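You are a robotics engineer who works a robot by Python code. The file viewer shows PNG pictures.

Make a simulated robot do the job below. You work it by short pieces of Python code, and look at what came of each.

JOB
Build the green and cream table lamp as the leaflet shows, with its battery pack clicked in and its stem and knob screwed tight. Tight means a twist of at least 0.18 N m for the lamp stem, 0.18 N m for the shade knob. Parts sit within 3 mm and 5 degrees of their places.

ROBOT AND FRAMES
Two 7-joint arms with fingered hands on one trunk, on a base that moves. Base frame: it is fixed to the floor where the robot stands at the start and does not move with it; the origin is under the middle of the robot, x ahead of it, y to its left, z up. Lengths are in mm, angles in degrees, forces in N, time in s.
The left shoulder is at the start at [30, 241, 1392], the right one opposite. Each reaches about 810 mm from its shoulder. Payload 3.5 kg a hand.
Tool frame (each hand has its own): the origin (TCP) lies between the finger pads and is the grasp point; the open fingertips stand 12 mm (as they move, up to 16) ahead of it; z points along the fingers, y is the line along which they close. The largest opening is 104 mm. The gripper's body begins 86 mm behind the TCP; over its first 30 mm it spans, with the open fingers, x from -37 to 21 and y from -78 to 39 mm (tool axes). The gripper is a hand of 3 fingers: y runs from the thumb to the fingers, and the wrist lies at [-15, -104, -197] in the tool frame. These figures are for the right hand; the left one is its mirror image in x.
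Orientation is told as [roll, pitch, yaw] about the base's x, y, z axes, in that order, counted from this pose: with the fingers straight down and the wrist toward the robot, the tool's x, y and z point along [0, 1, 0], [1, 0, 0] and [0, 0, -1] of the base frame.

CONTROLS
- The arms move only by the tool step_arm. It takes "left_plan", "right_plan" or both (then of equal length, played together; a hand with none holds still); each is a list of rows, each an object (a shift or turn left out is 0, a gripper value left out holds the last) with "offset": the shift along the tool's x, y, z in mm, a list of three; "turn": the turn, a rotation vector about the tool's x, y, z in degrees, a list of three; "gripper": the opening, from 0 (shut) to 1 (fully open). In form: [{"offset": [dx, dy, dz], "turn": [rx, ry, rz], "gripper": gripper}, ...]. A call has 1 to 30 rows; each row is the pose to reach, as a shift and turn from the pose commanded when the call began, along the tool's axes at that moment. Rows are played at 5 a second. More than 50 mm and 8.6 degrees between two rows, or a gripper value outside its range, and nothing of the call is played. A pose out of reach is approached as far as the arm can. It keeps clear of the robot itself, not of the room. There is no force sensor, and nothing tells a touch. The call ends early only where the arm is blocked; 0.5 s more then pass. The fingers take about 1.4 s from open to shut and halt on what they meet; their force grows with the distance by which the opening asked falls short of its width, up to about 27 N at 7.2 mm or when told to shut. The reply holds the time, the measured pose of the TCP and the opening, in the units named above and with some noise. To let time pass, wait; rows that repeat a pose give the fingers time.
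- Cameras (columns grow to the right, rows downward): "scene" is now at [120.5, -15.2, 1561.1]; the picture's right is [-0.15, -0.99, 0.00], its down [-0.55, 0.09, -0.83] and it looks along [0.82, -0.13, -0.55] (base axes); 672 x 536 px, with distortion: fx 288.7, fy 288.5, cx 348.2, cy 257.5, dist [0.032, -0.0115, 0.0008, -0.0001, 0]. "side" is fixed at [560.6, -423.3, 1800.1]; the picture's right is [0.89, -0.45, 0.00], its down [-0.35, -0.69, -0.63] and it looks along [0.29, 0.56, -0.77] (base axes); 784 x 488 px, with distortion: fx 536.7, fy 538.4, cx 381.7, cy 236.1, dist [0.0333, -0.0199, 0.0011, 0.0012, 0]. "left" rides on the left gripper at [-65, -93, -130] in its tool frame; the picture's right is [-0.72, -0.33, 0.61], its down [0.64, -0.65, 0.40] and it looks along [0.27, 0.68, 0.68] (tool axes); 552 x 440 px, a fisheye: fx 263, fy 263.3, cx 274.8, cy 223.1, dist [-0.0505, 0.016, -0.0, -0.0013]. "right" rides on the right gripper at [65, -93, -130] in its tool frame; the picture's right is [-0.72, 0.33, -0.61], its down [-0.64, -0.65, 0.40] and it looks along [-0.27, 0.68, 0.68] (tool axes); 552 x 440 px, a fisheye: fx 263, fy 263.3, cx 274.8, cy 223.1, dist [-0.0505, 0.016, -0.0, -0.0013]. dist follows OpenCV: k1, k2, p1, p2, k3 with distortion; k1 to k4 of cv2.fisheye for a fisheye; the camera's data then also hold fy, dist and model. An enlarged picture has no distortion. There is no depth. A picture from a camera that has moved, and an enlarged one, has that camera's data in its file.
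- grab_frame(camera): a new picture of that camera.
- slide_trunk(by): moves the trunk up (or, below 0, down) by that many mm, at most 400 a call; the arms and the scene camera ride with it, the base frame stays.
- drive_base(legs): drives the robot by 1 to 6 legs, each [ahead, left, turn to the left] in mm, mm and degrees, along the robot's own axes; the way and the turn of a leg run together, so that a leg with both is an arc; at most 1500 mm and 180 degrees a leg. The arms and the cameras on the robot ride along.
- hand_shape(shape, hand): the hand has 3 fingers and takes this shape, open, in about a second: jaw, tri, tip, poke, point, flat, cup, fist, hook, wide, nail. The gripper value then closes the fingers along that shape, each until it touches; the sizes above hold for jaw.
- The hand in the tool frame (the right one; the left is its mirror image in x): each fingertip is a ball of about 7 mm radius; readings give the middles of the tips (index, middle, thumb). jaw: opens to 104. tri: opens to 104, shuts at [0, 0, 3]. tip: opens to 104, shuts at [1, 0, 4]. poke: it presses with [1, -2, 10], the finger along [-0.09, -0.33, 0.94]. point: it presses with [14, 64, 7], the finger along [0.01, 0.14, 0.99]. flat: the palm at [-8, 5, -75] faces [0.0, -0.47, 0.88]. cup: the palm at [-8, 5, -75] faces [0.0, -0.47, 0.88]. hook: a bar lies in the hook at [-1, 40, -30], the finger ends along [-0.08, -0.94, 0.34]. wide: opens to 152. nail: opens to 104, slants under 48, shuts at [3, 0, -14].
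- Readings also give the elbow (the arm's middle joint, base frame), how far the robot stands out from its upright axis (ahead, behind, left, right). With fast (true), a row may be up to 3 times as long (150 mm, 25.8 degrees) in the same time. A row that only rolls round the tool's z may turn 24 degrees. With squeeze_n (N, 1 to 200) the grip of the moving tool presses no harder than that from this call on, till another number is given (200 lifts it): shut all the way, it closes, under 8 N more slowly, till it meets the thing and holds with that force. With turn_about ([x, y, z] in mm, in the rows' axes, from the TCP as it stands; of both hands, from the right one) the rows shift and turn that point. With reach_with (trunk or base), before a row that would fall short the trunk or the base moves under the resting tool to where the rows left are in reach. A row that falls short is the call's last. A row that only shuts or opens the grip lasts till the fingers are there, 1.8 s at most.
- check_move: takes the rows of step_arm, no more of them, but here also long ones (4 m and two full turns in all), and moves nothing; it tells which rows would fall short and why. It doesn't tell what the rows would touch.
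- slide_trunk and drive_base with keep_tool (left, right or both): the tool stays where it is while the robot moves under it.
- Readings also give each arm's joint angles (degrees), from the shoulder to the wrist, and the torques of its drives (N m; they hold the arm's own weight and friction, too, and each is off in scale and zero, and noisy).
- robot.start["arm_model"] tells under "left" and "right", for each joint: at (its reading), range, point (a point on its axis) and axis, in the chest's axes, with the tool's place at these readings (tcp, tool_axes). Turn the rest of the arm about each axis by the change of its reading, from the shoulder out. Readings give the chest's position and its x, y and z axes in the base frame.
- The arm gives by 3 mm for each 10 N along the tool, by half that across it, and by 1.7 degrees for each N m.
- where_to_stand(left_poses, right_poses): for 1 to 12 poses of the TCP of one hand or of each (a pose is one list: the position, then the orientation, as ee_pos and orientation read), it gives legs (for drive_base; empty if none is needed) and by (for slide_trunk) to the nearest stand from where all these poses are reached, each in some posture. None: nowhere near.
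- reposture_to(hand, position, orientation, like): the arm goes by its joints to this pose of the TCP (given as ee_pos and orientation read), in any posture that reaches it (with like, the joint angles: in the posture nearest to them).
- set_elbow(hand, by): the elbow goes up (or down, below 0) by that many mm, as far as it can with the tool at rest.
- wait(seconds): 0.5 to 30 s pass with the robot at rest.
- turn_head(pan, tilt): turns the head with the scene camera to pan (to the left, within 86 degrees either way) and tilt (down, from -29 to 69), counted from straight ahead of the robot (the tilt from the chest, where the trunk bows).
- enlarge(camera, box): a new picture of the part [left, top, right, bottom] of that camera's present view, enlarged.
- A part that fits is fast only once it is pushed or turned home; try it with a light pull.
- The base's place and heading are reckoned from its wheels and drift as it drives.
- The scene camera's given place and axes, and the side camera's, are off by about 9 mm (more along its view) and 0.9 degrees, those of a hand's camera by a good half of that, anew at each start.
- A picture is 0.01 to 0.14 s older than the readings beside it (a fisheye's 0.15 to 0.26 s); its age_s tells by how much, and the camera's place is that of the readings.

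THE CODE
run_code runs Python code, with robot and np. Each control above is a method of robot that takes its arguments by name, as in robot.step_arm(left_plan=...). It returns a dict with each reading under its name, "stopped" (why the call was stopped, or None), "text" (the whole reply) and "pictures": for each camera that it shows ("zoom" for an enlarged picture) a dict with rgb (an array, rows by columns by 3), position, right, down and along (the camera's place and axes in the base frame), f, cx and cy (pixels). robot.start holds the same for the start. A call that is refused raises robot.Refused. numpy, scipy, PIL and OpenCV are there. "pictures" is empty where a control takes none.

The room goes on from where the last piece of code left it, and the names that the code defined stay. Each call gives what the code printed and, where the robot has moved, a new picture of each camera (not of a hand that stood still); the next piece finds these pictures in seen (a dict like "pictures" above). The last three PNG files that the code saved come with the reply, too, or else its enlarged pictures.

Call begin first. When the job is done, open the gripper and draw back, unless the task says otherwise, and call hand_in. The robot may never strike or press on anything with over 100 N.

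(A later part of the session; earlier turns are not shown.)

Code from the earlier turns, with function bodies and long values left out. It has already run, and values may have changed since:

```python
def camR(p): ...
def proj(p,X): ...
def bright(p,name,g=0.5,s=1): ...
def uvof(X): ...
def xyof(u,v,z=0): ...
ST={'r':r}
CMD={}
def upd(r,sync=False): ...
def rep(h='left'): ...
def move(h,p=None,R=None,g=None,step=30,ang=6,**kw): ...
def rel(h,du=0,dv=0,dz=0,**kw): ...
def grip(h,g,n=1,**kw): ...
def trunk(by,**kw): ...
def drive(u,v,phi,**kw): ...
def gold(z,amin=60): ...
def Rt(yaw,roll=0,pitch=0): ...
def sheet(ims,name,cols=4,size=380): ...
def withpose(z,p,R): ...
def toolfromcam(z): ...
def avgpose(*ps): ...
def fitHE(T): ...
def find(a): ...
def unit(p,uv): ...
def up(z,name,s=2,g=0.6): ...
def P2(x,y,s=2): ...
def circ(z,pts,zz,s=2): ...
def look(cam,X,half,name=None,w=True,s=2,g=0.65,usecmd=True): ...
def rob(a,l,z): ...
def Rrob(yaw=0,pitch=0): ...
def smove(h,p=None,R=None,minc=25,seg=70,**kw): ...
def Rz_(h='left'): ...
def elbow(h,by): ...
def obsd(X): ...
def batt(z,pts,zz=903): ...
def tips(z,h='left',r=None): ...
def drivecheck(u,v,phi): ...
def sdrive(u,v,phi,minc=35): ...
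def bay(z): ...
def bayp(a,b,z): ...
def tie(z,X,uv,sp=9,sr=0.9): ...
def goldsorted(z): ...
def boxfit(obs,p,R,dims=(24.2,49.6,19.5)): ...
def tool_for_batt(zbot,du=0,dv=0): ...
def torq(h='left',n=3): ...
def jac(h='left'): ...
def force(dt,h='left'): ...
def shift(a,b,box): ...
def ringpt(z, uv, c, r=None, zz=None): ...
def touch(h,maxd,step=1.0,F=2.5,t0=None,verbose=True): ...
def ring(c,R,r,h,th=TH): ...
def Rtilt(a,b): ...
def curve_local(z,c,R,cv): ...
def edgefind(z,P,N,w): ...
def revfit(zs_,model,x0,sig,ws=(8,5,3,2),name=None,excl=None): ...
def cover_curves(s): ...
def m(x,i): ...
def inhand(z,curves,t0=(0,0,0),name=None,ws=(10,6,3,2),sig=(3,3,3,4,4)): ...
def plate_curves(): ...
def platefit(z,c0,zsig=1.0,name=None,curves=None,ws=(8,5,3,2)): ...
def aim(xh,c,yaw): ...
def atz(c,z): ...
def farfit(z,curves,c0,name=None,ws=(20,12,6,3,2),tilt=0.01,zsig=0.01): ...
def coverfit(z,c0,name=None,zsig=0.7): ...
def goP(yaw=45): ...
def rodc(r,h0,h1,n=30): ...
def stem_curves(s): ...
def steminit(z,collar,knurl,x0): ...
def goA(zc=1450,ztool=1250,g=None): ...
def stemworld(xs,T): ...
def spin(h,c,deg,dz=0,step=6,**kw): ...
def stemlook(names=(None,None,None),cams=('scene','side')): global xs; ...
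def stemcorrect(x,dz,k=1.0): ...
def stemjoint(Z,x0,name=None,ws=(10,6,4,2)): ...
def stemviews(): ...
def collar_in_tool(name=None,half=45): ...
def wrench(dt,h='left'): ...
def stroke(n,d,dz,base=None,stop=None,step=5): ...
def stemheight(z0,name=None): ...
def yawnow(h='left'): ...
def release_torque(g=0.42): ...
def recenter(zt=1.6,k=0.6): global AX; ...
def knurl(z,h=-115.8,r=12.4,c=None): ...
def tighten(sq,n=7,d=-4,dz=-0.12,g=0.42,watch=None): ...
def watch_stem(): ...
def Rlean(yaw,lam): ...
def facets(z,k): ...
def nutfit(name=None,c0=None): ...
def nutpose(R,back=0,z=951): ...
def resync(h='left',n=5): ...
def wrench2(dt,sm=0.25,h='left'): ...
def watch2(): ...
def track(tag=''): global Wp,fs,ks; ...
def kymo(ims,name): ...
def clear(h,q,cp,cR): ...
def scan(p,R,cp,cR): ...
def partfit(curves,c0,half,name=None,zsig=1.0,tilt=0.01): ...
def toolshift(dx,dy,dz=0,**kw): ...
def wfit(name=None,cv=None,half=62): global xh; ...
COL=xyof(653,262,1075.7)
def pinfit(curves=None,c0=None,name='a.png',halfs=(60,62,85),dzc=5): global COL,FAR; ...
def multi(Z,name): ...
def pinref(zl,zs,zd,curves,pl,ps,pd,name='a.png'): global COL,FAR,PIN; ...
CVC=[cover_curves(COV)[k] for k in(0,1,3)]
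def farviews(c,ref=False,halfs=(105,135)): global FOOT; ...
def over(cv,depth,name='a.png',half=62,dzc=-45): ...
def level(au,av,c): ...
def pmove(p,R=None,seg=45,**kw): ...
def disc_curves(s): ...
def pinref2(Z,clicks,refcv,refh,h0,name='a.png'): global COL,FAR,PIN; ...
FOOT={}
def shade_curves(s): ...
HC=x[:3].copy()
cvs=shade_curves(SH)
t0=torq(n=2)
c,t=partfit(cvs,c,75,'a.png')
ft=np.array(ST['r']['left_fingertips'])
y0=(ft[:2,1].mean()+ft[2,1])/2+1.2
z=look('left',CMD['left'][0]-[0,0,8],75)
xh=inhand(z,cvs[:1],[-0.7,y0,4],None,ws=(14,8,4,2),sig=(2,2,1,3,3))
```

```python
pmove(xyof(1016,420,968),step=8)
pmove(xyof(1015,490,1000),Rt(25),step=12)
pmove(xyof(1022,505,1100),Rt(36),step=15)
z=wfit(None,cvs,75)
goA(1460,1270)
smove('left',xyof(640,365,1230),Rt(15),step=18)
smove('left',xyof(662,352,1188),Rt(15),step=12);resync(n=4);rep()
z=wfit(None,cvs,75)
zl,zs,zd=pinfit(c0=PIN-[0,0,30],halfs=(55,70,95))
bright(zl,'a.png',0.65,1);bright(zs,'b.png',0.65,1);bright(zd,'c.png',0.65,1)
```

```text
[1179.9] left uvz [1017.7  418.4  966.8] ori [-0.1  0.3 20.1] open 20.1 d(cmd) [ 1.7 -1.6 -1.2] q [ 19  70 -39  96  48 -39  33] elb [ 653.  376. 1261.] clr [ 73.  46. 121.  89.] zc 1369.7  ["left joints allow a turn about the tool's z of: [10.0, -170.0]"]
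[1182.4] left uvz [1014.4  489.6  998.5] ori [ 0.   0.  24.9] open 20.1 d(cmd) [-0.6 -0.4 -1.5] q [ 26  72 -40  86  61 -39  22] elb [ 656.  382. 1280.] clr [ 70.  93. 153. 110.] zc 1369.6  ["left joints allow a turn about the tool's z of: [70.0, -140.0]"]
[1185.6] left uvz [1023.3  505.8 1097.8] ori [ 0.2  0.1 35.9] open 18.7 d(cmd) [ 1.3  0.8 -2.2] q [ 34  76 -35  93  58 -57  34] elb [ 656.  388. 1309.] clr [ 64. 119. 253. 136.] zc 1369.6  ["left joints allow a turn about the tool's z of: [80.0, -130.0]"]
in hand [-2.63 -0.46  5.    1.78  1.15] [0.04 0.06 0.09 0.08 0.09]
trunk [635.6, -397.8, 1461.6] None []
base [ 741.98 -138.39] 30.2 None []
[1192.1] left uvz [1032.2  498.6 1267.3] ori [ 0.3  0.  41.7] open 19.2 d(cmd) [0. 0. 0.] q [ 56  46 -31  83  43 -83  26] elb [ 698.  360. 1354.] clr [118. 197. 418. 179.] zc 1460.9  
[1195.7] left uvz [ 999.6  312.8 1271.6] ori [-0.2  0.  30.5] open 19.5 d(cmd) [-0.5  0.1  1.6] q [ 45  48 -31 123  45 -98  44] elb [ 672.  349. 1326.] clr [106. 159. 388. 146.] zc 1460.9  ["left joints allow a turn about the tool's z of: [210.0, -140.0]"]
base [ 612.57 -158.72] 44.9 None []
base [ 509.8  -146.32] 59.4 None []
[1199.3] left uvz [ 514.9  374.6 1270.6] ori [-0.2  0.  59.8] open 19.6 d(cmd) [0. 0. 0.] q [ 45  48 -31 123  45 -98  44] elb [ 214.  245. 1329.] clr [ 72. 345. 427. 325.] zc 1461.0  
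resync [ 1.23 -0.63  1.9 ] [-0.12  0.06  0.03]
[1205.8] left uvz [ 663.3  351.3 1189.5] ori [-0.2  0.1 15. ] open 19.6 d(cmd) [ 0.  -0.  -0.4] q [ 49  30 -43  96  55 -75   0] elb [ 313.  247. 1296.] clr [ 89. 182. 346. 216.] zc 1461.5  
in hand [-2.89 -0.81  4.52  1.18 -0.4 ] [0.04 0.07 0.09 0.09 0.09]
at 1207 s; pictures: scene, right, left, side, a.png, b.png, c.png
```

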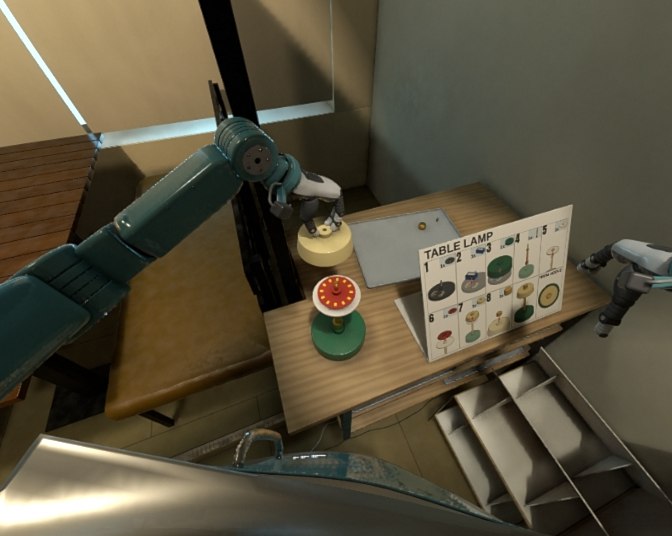

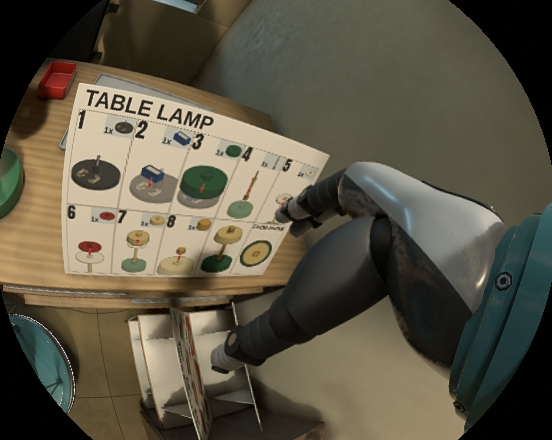

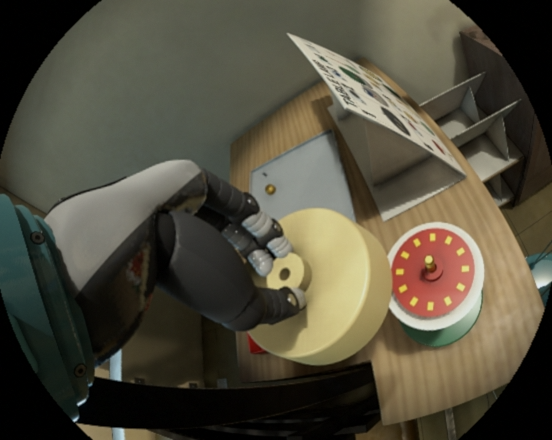

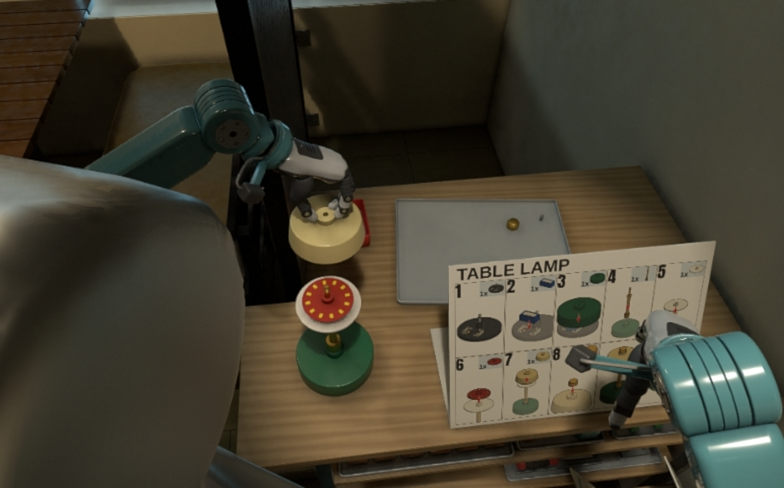

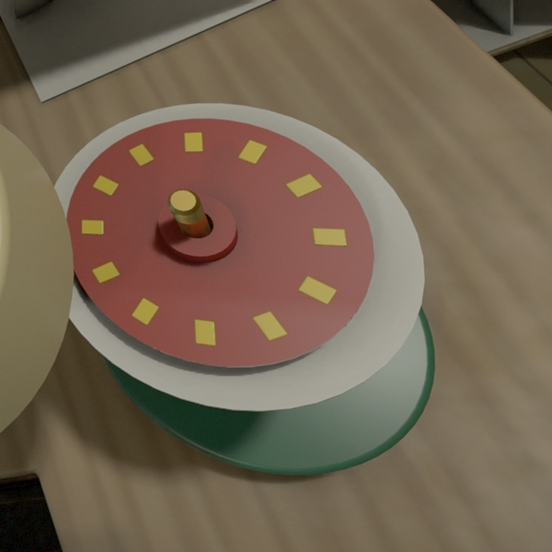

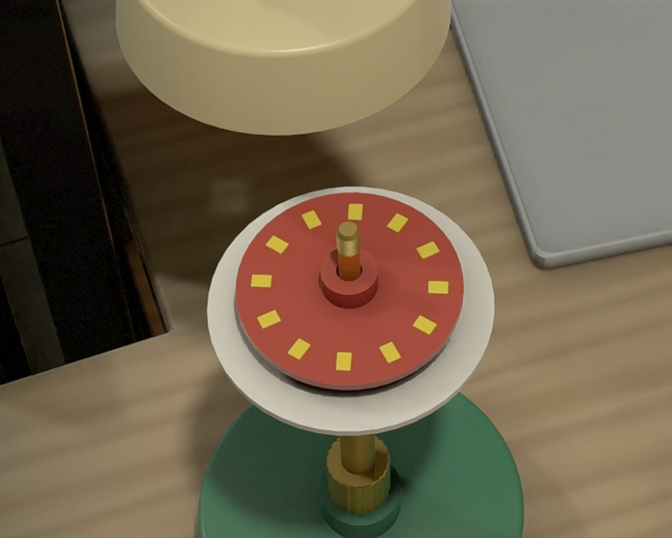

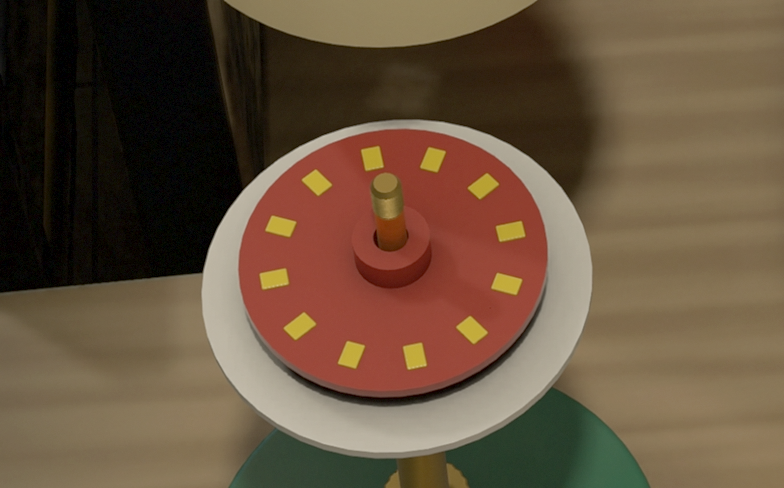

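```python
pinref2((zl,zs,zd),((183,201),(347,229),(385,182)),[[(40,-9),(40,-11)],[(10,0),(10,-9)]],22,25)
def farviews(c,ref=False,halfs=(115,150)):
    global FOOT
    out=[]
    for cam,hf in zip(('scene','side'),halfs):
        z=look(cam,np.array(c)+FAR[cam],hf,w=False);z=withpose(z,z['position']-FAR[cam],camR(z))
        if cam=='scene':
            zq=look(cam,atz(c,925)+FAR[cam],110,w=False);zq=withpose(zq,zq['position']-FAR[cam],camR(zq))
            ex=lambda z_,P:P[:,1]<proj(z_,atz(c,925))[1]-10
            k,sd=revfit([zq],lambda x,i:(x,np.eye(3),CVC[:1]),FOOT.get(cam,atz(COL,936.5)),[5,5,0.01],(8,5,3,2),None,ex)
            if ref: FOOT[cam]=k
            else: z=withpose(z,z['position']-(k-FOOT[cam]),camR(z));print(cam,'foot shift',uvof(k-FOOT[cam]).round(2))
        out.append(z)
    return out
FOOT={};farviews(PIN-[0,0,30],ref=True)
p,R=aim(xh,PIN+[0,0,45+14],15);smove('left',p,R,step=10)
res=over(cvs,16,None,75,dzc=-30)
move('left',p-atz(res.mean(0),0)*0.8-[0,0,38],R,step=6);res=over(cvs,16,'b.png',75,dzc=-30);rep()
```

```text
part [ 653.11  258.34 1098.82] pin [ 653.01  258.88 1124.59] click [ 652.75  258.9  1124.59]
part [ 642.03  268.61 1098.82] pin [ 642.19  267.94 1124.59] click [ 641.98  267.84 1124.59]
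part [ 639.01  266.28 1098.82] pin [ 639.67  265.66 1124.59] click [ 639.69  265.74 1124.59]
in hand [-2.75 -0.54  4.84  1.23  0.88] [0.05 0.07 0.1  0.09 0.09]
hand: hole bottom - pin top [ 0.91  0.06 41.88] axis [ 0.51 -1.17]
scene foot shift [0.04 0.04]
far: [ 1.15  1.35 41.89] axis [ 0.4 -1.9]
far: [ 0.06  1.37 41.89] axis [ 1.2 -1.7]
in hand [-2.59 -0.68  4.69  1.1  -0.27] [0.04 0.06 0.08 0.08 0.08]
hand: hole bottom - pin top [-0.24 -0.41  4.66] axis [ 0.1  -0.11]
scene foot shift [0.09 0.02]
far: [-1.28  0.48  4.67] axis [ 0.7 -0.4]
far: [-1.9   0.67  4.67] axis [ 0.8 -0.7]
[1213.2] left uvz [ 653.   261.1 1149.7] ori [ 0.4 -0.9 15.2] open 19.9 d(cmd) [ 0.6 -0.  -0.4] q [ 38  32 -47 115  43 -75  13] elb [ 282.  218. 1261.] clr [182. 163. 305. 178.] zc 1461.5
at 1213 s; pictures: scene, left, side, a.png, b.png
```

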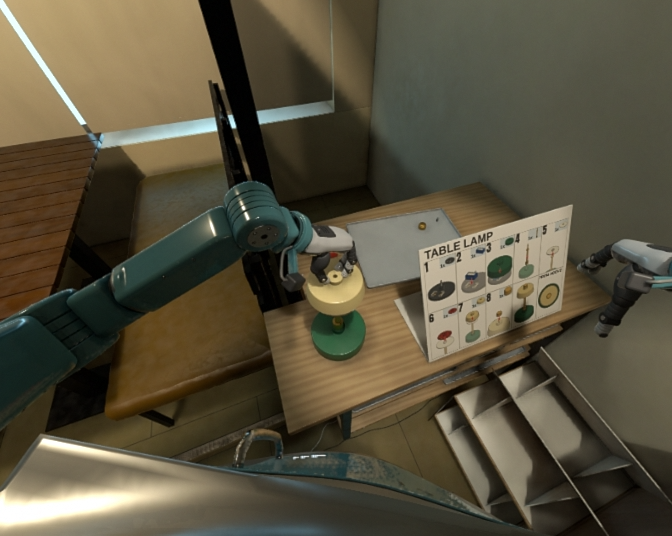

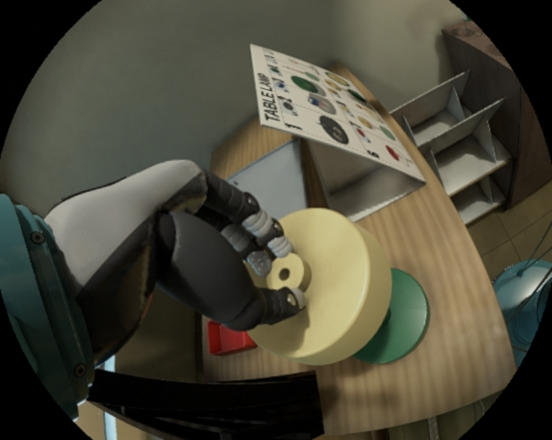

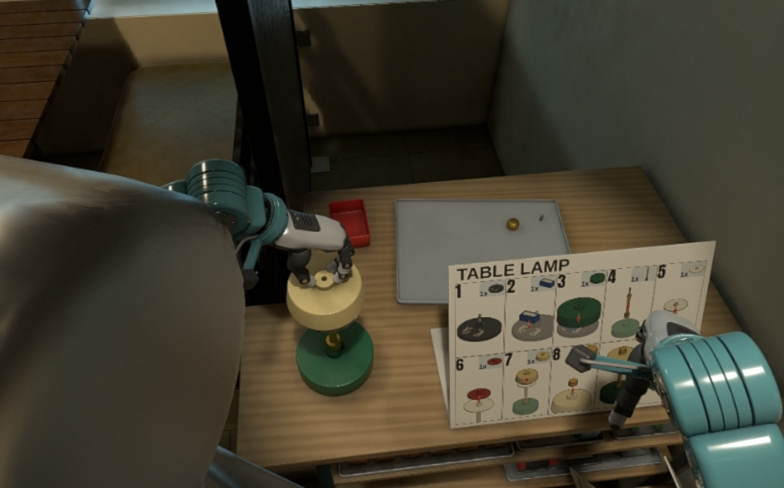

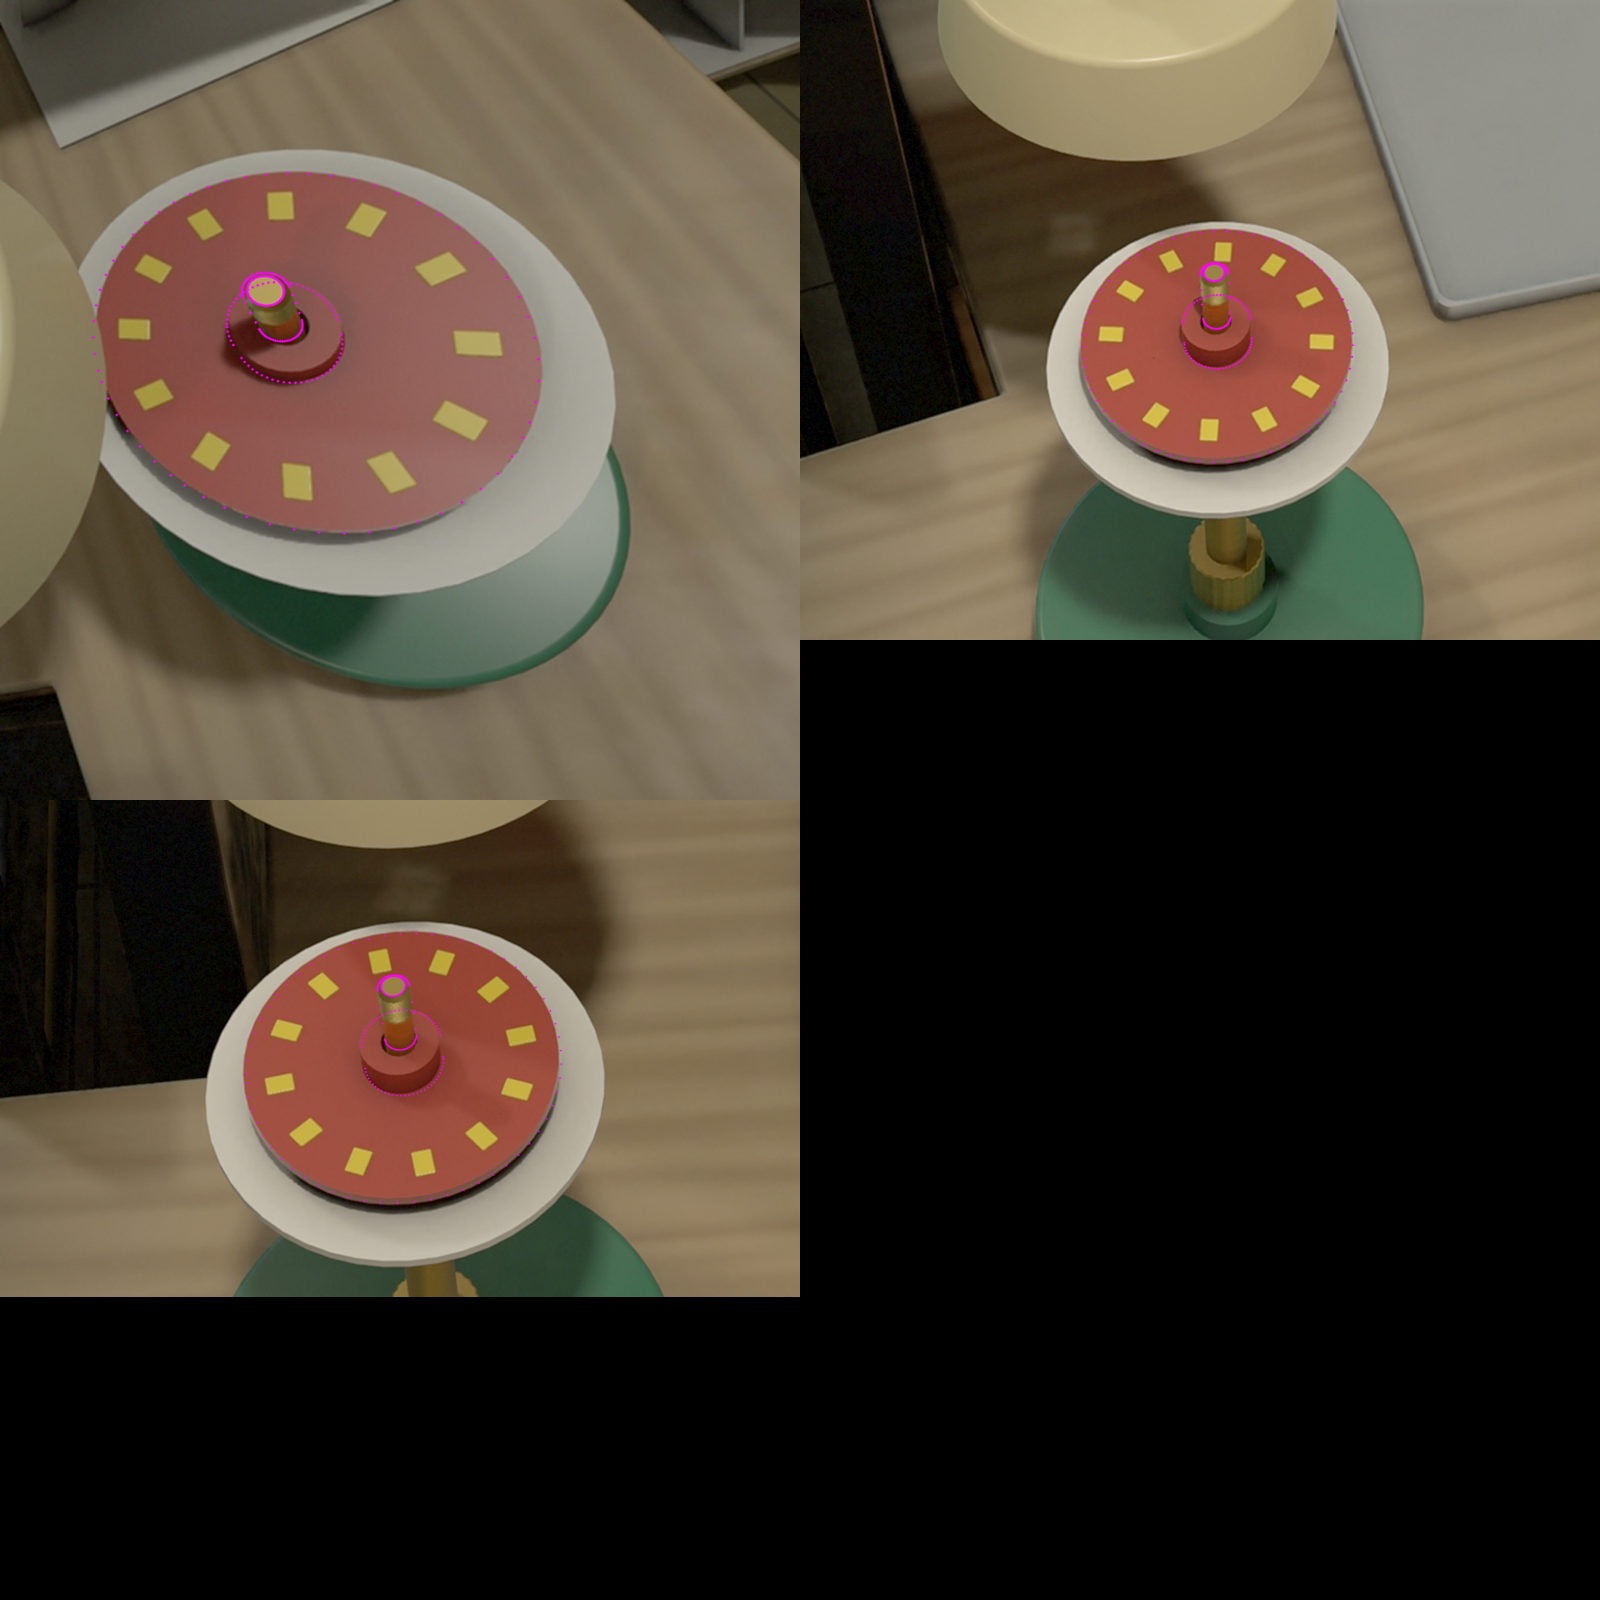

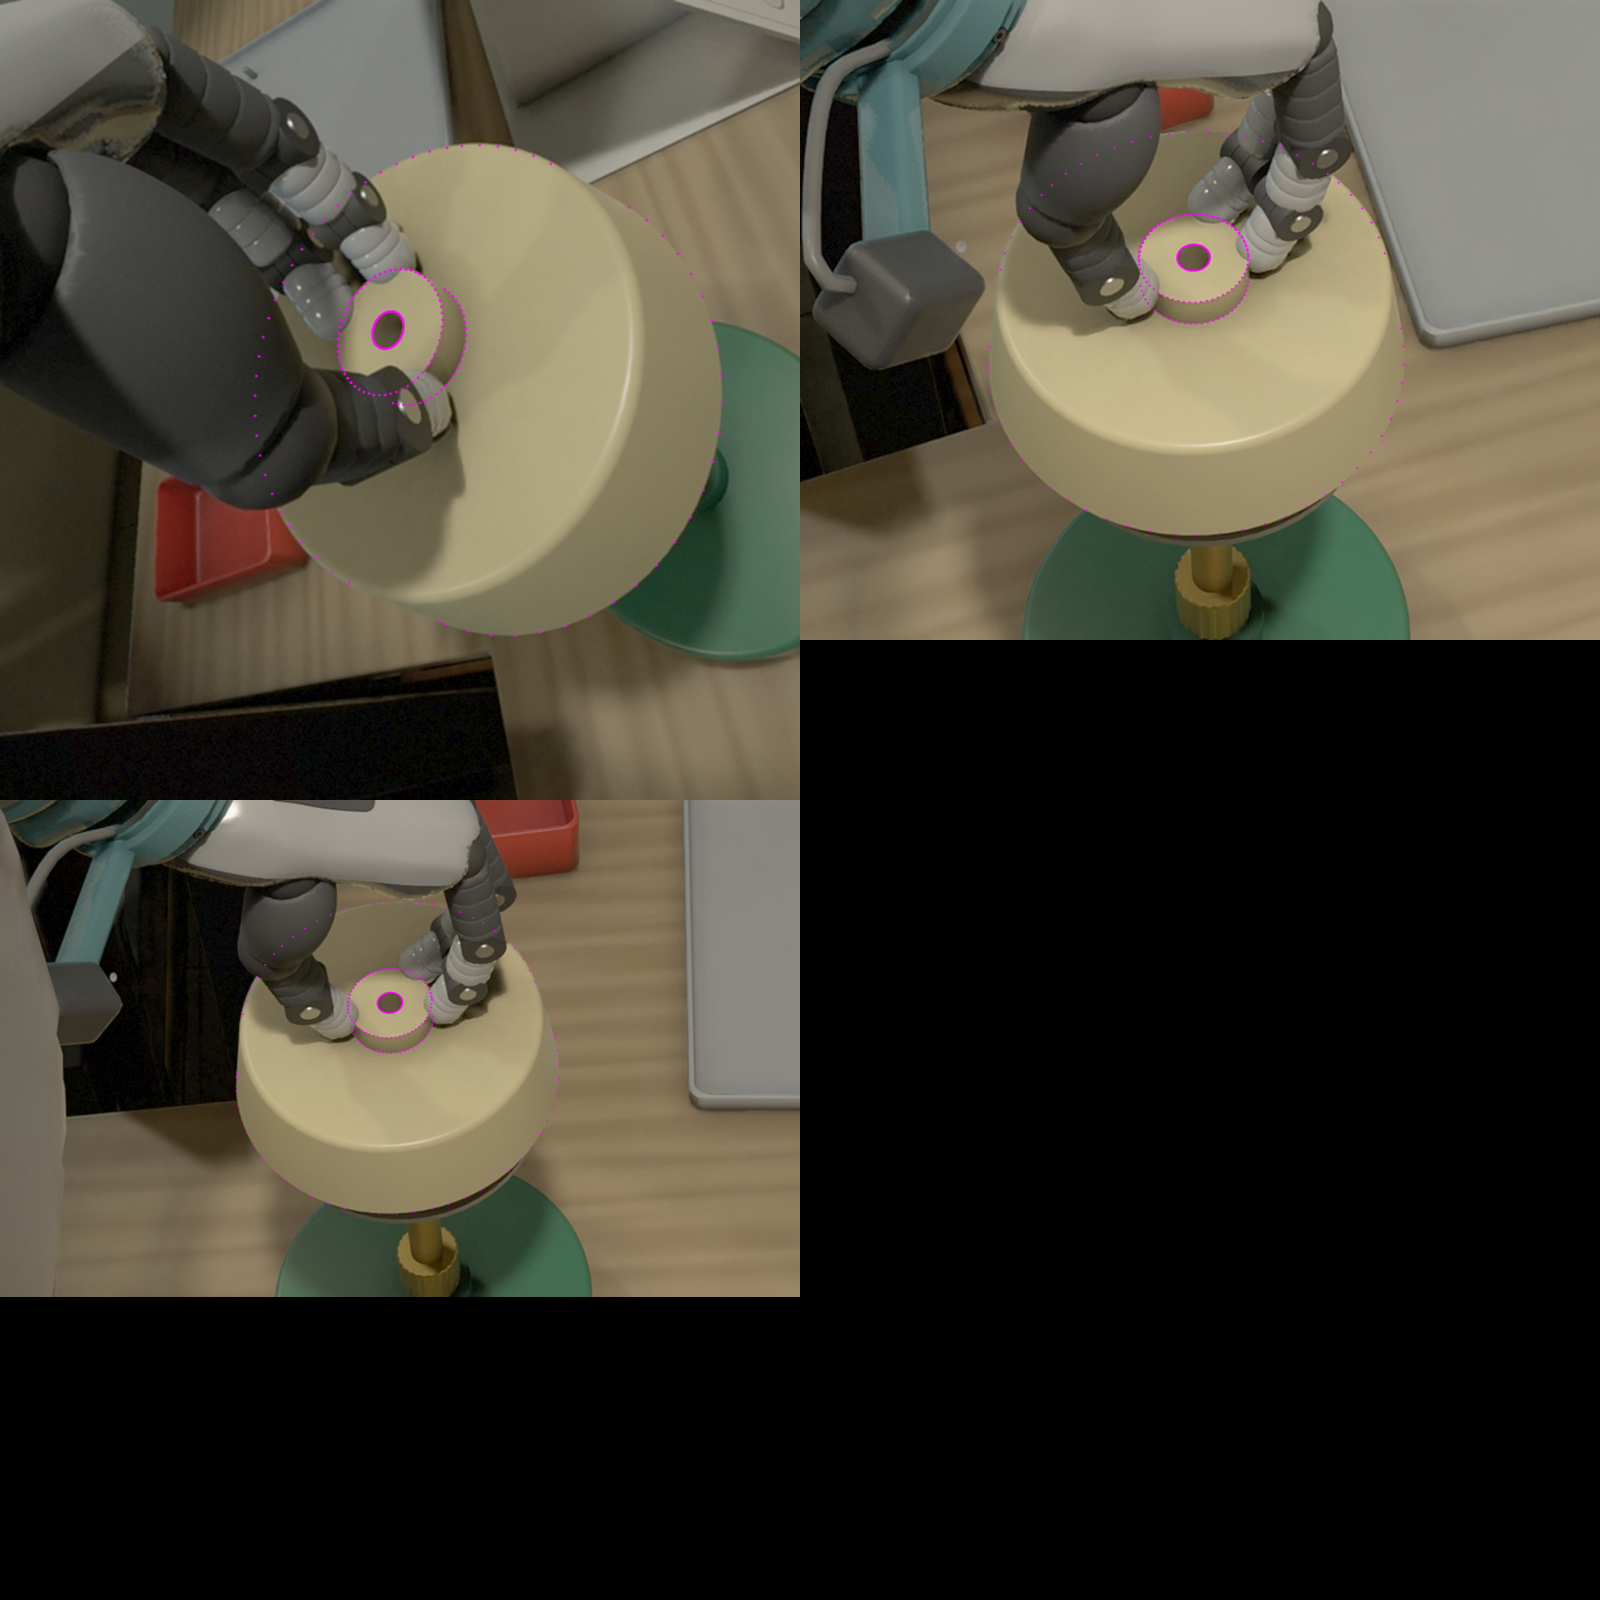

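```python
rel('left',du=1.0,dz=-1.5);res=over(cvs,16,None,75,dzc=-30)
e=res.mean(0)
if np.linalg.norm(e[:2])>0.6: move('left',CMD['left'][0]-0.6*atz(e,0)-[0,0,0.5]);res=over(cvs,16,None,75,dzc=-30)
if np.linalg.norm(res.mean(0)[:2])<0.9:
    print(touch('left',12,step=1.0,F=1.6))
res=over(cvs,16,'a.png',75,dzc=-30)
```

```text
in hand [-2.6  -0.7   4.63  1.06 -0.24] [0.04 0.06 0.09 0.08 0.09]
hand: hole bottom - pin top [ 1.06 -0.5   2.78] axis [ 0.04 -0.15]
scene foot shift [0.11 0.09]
far: [-0.14  0.62  2.79] axis [ 0.6 -1. ]
far: [-0.93  0.66  2.78] axis [ 0.8 -0.6]
   1147.6 [ 653.5  261.  1147.7] [-0.3  0.1  0.2]
   1146.6 [ 653.4  260.3 1146.4] [-0.8 -0.2  1. ]
   1145.6 [ 653.7  260.7 1143.8] [ 0.   0.1 -0.2]
   1144.6 [ 653.8  260.8 1143.4] [-1.3 -0.4  1.5]
   1143.6 [ 653.3  261.4 1143.2] [-0.1  0.2  0. ]
   1142.6 [ 653.5  261.4 1141.7] [0.  0.2 0.1]
   1141.6 [ 652.7  261.4 1140.4] [-0.5  0.1  0.5]
   1140.6 [ 654.   262.5 1140. ] [-0.2  0.2  0.1]
   1139.6 [ 654.   262.6 1139.5] [-0.2  0.2  0.3]
   1138.6 [ 654.3  261.8 1138.5] [-0.   0.3  0.2]
   1137.6 [ 653.7  261.  1138.1] [-0.1  0.5  0.1]
   1136.6 [ 654.5  261.4 1136.4] [-0.2  0.4  0.1]
False
in hand [-3.03 -0.29  4.7   0.52  0.15] [0.05 0.07 0.1  0.09 0.1 ]
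hand: hole bottom - pin top [ 1.72  0.21 -8.75] axis [-0.36 -0.67]
scene foot shift [ 0.12 -0.  ]
far: [ 0.29  0.86 -8.74] axis [ 0.2 -1. ]
far: [-0.26  1.09 -8.74] axis [ 0.3 -1.2]
at 1226 s; pictures: scene, left, side, a.png
```

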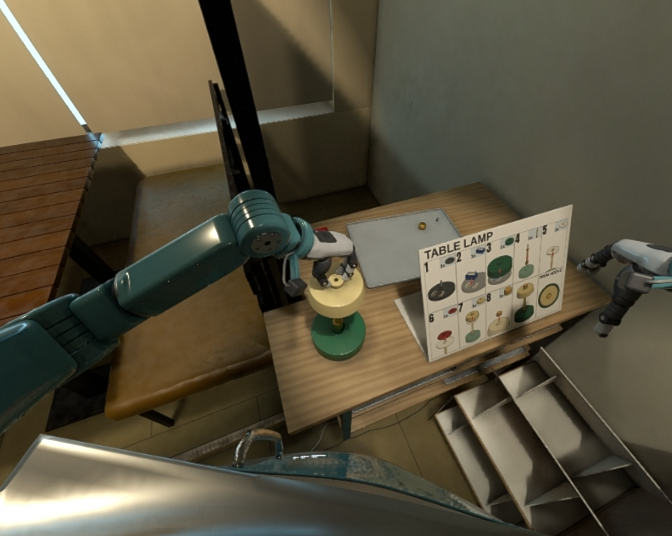

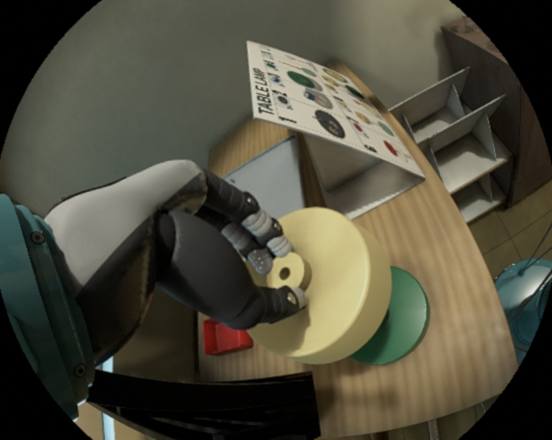

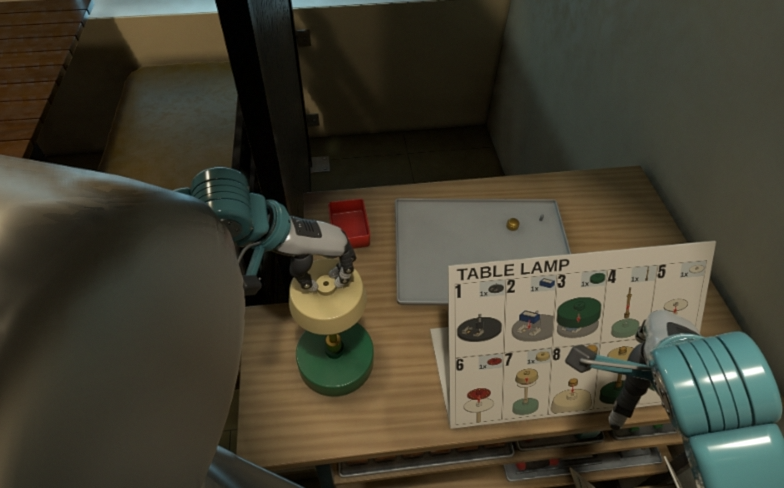

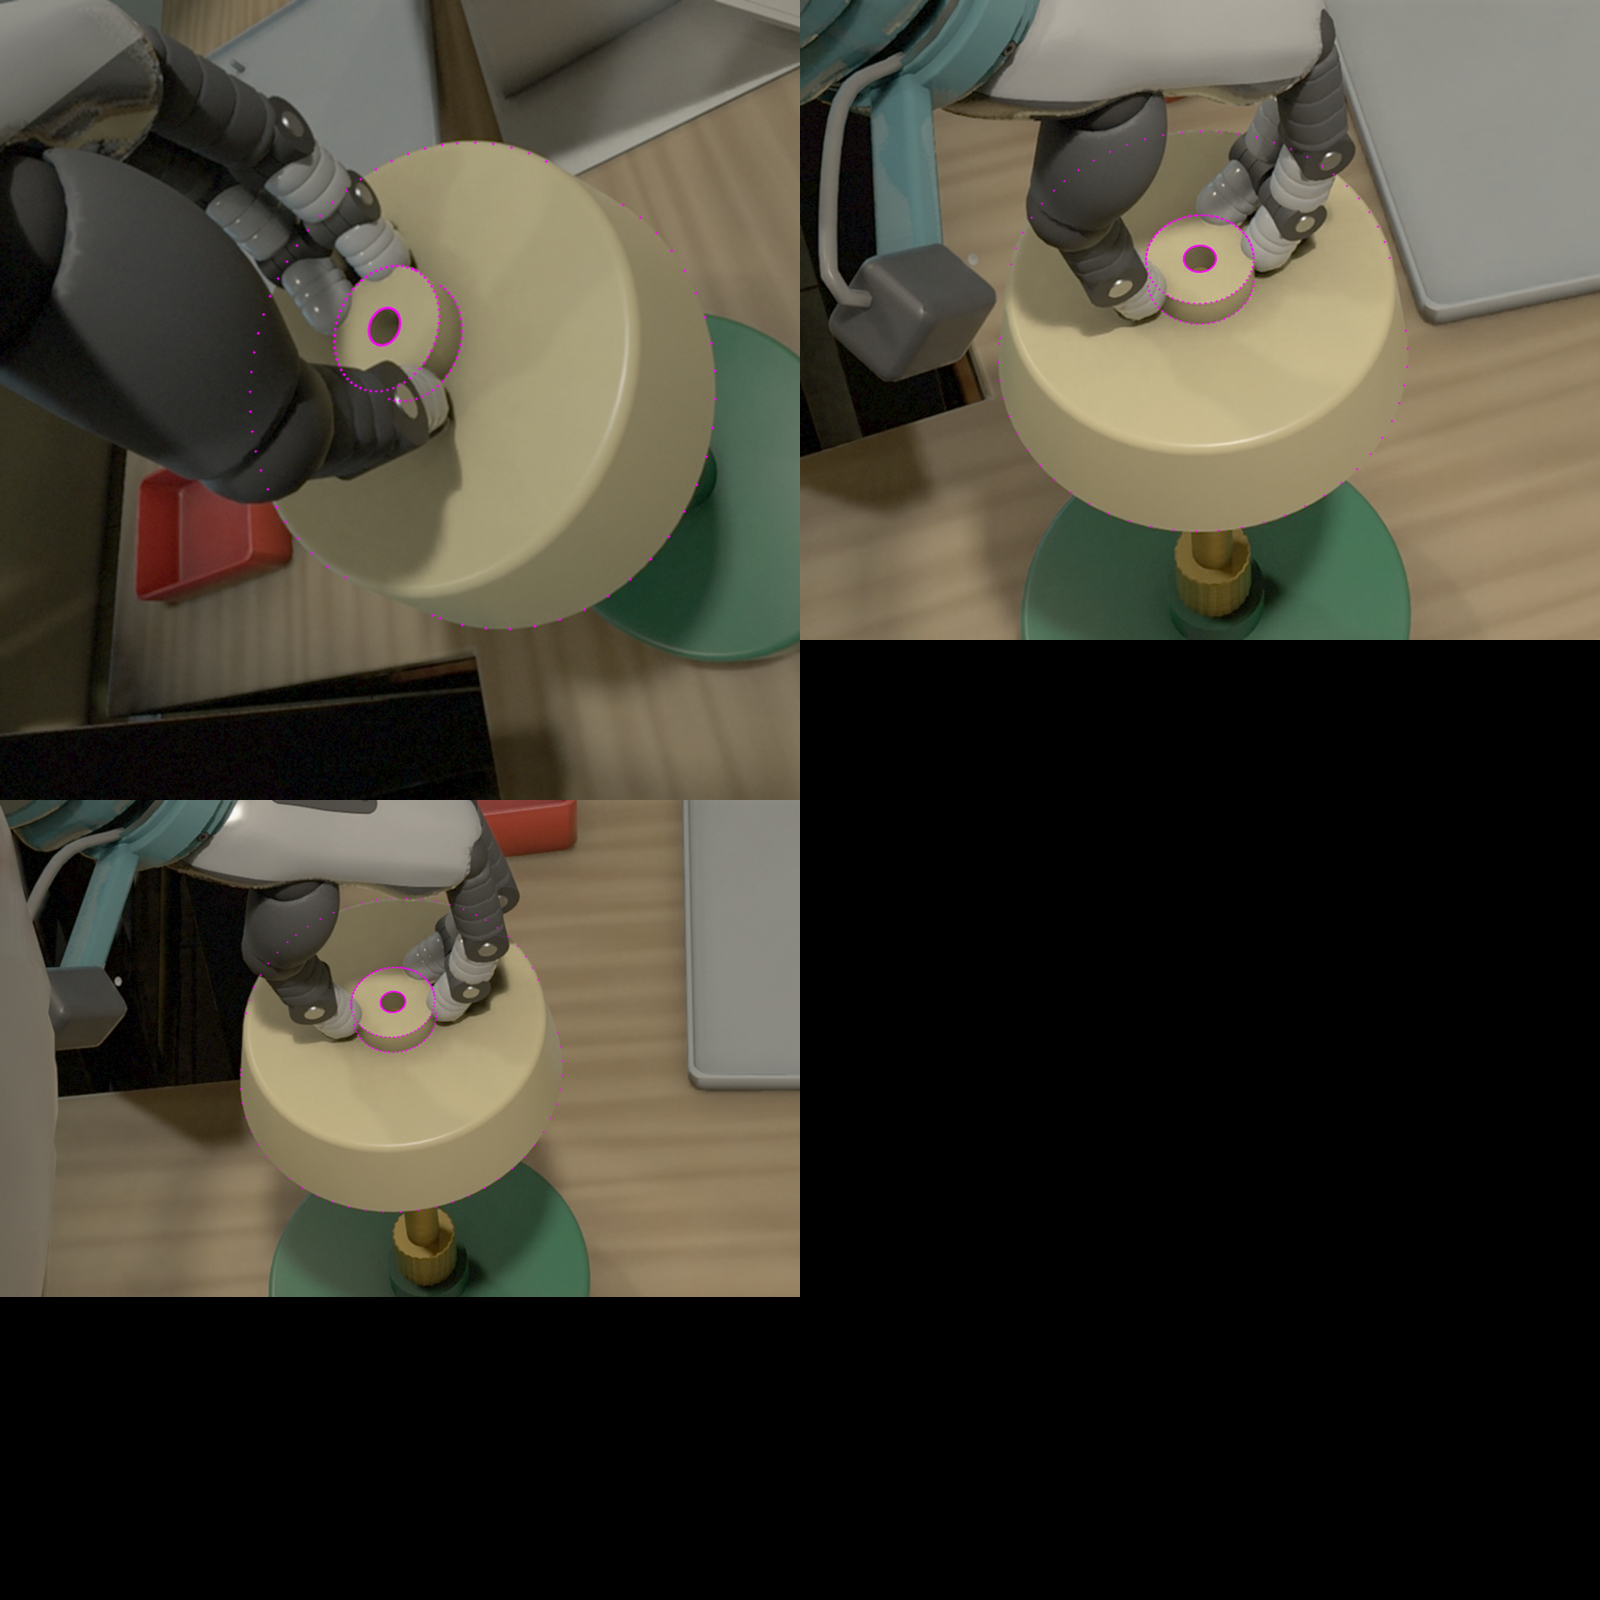

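```python
if not touch('left',12,step=2,F=2.5): print(touch('left',13,step=0.8,F=2.5))
res=over(cvs,16,'a.png',75,dzc=-20);rep()
```

```text
1134.6 [ 653.1  261.9 1134.5] [-0.2 -0.1  0.1]
   1132.6 [ 654.9  261.8 1132. ] [-0.1  0.9  0.6]
   1130.6 [ 654.3  261.1 1130.5] [-0.9  2.6  1.3]
   1128.6 [ 654.1  261.  1128.3] [-0.   1.   0.1]
   1126.6 [ 653.2  261.5 1125.7] [-0.5  1.7  0.7]
   1124.6 [ 653.3  261.2 1124.4] [0.1 0.5 0. ]
   1123.8 [ 653.4  261.3 1124.1] [-0.1 -0.2  0. ]
   1123.0 [ 653.3  261.5 1121.6] [-0.3 -0.3 -0.2]
   1122.2 [ 653.3  261.8 1121.3] [-0.  -0.2 -0.1]
   1121.4 [ 653.4  261.2 1120.2] [-0.1 -0.4 -0.2]
   1120.6 [ 653.5  261.6 1119.8] [ 0.3  0.3 -0.2]
   1119.8 [ 653.3  261.8 1117.9] [-1.   1.   0.3]
   1119.0 [ 653.1  261.6 1117.8] [0.3 2.1 0.4]
   1118.2 [ 653.4  262.1 1117.9] [-0.2  1.5  0.6]
   1117.4 [ 653.7  262.7 1117. ] [-0.1  0.4  0.1]
   1116.6 [ 652.5  262.7 1115.2] [-0.2 -0.1  0. ]
   1115.8 [ 652.5  262.7 1115.2] [-0.2 -0.1 -0.2]
   1115.0 [ 654.2  262.2 1114.2] [ 0.2 -0.1  1.6]
   1114.2 [ 654.3  262.1 1114. ] [-0.7 -0.3  4.8]
True
in hand [-3.14 -0.19  4.22  0.73 -0.18] [0.04 0.07 0.1  0.09 0.09]
hand: hole bottom - pin top [  1.77  -0.07 -30.71] axis [-0.3 -0.3]
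scene foot shift [0.   0.14]
far: [  0.76   1.7  -30.71] axis [ 0.4 -0.7]
far: [ -0.12   1.72 -30.71] axis [ 0.3 -0.4]
[1245.9] left uvz [ 654.3  262.1 1114. ] ori [ 0.4 -1.1 15.1] open 20.5 d(cmd) [ 0.9  1.  -0.2] q [ 34  32 -49 111  40 -69  11] elb [ 275.  206. 1249.] clr [182. 150. 271. 144.] zc 1461.5
at 1246 s; pictures: scene, left, side, a.png
```

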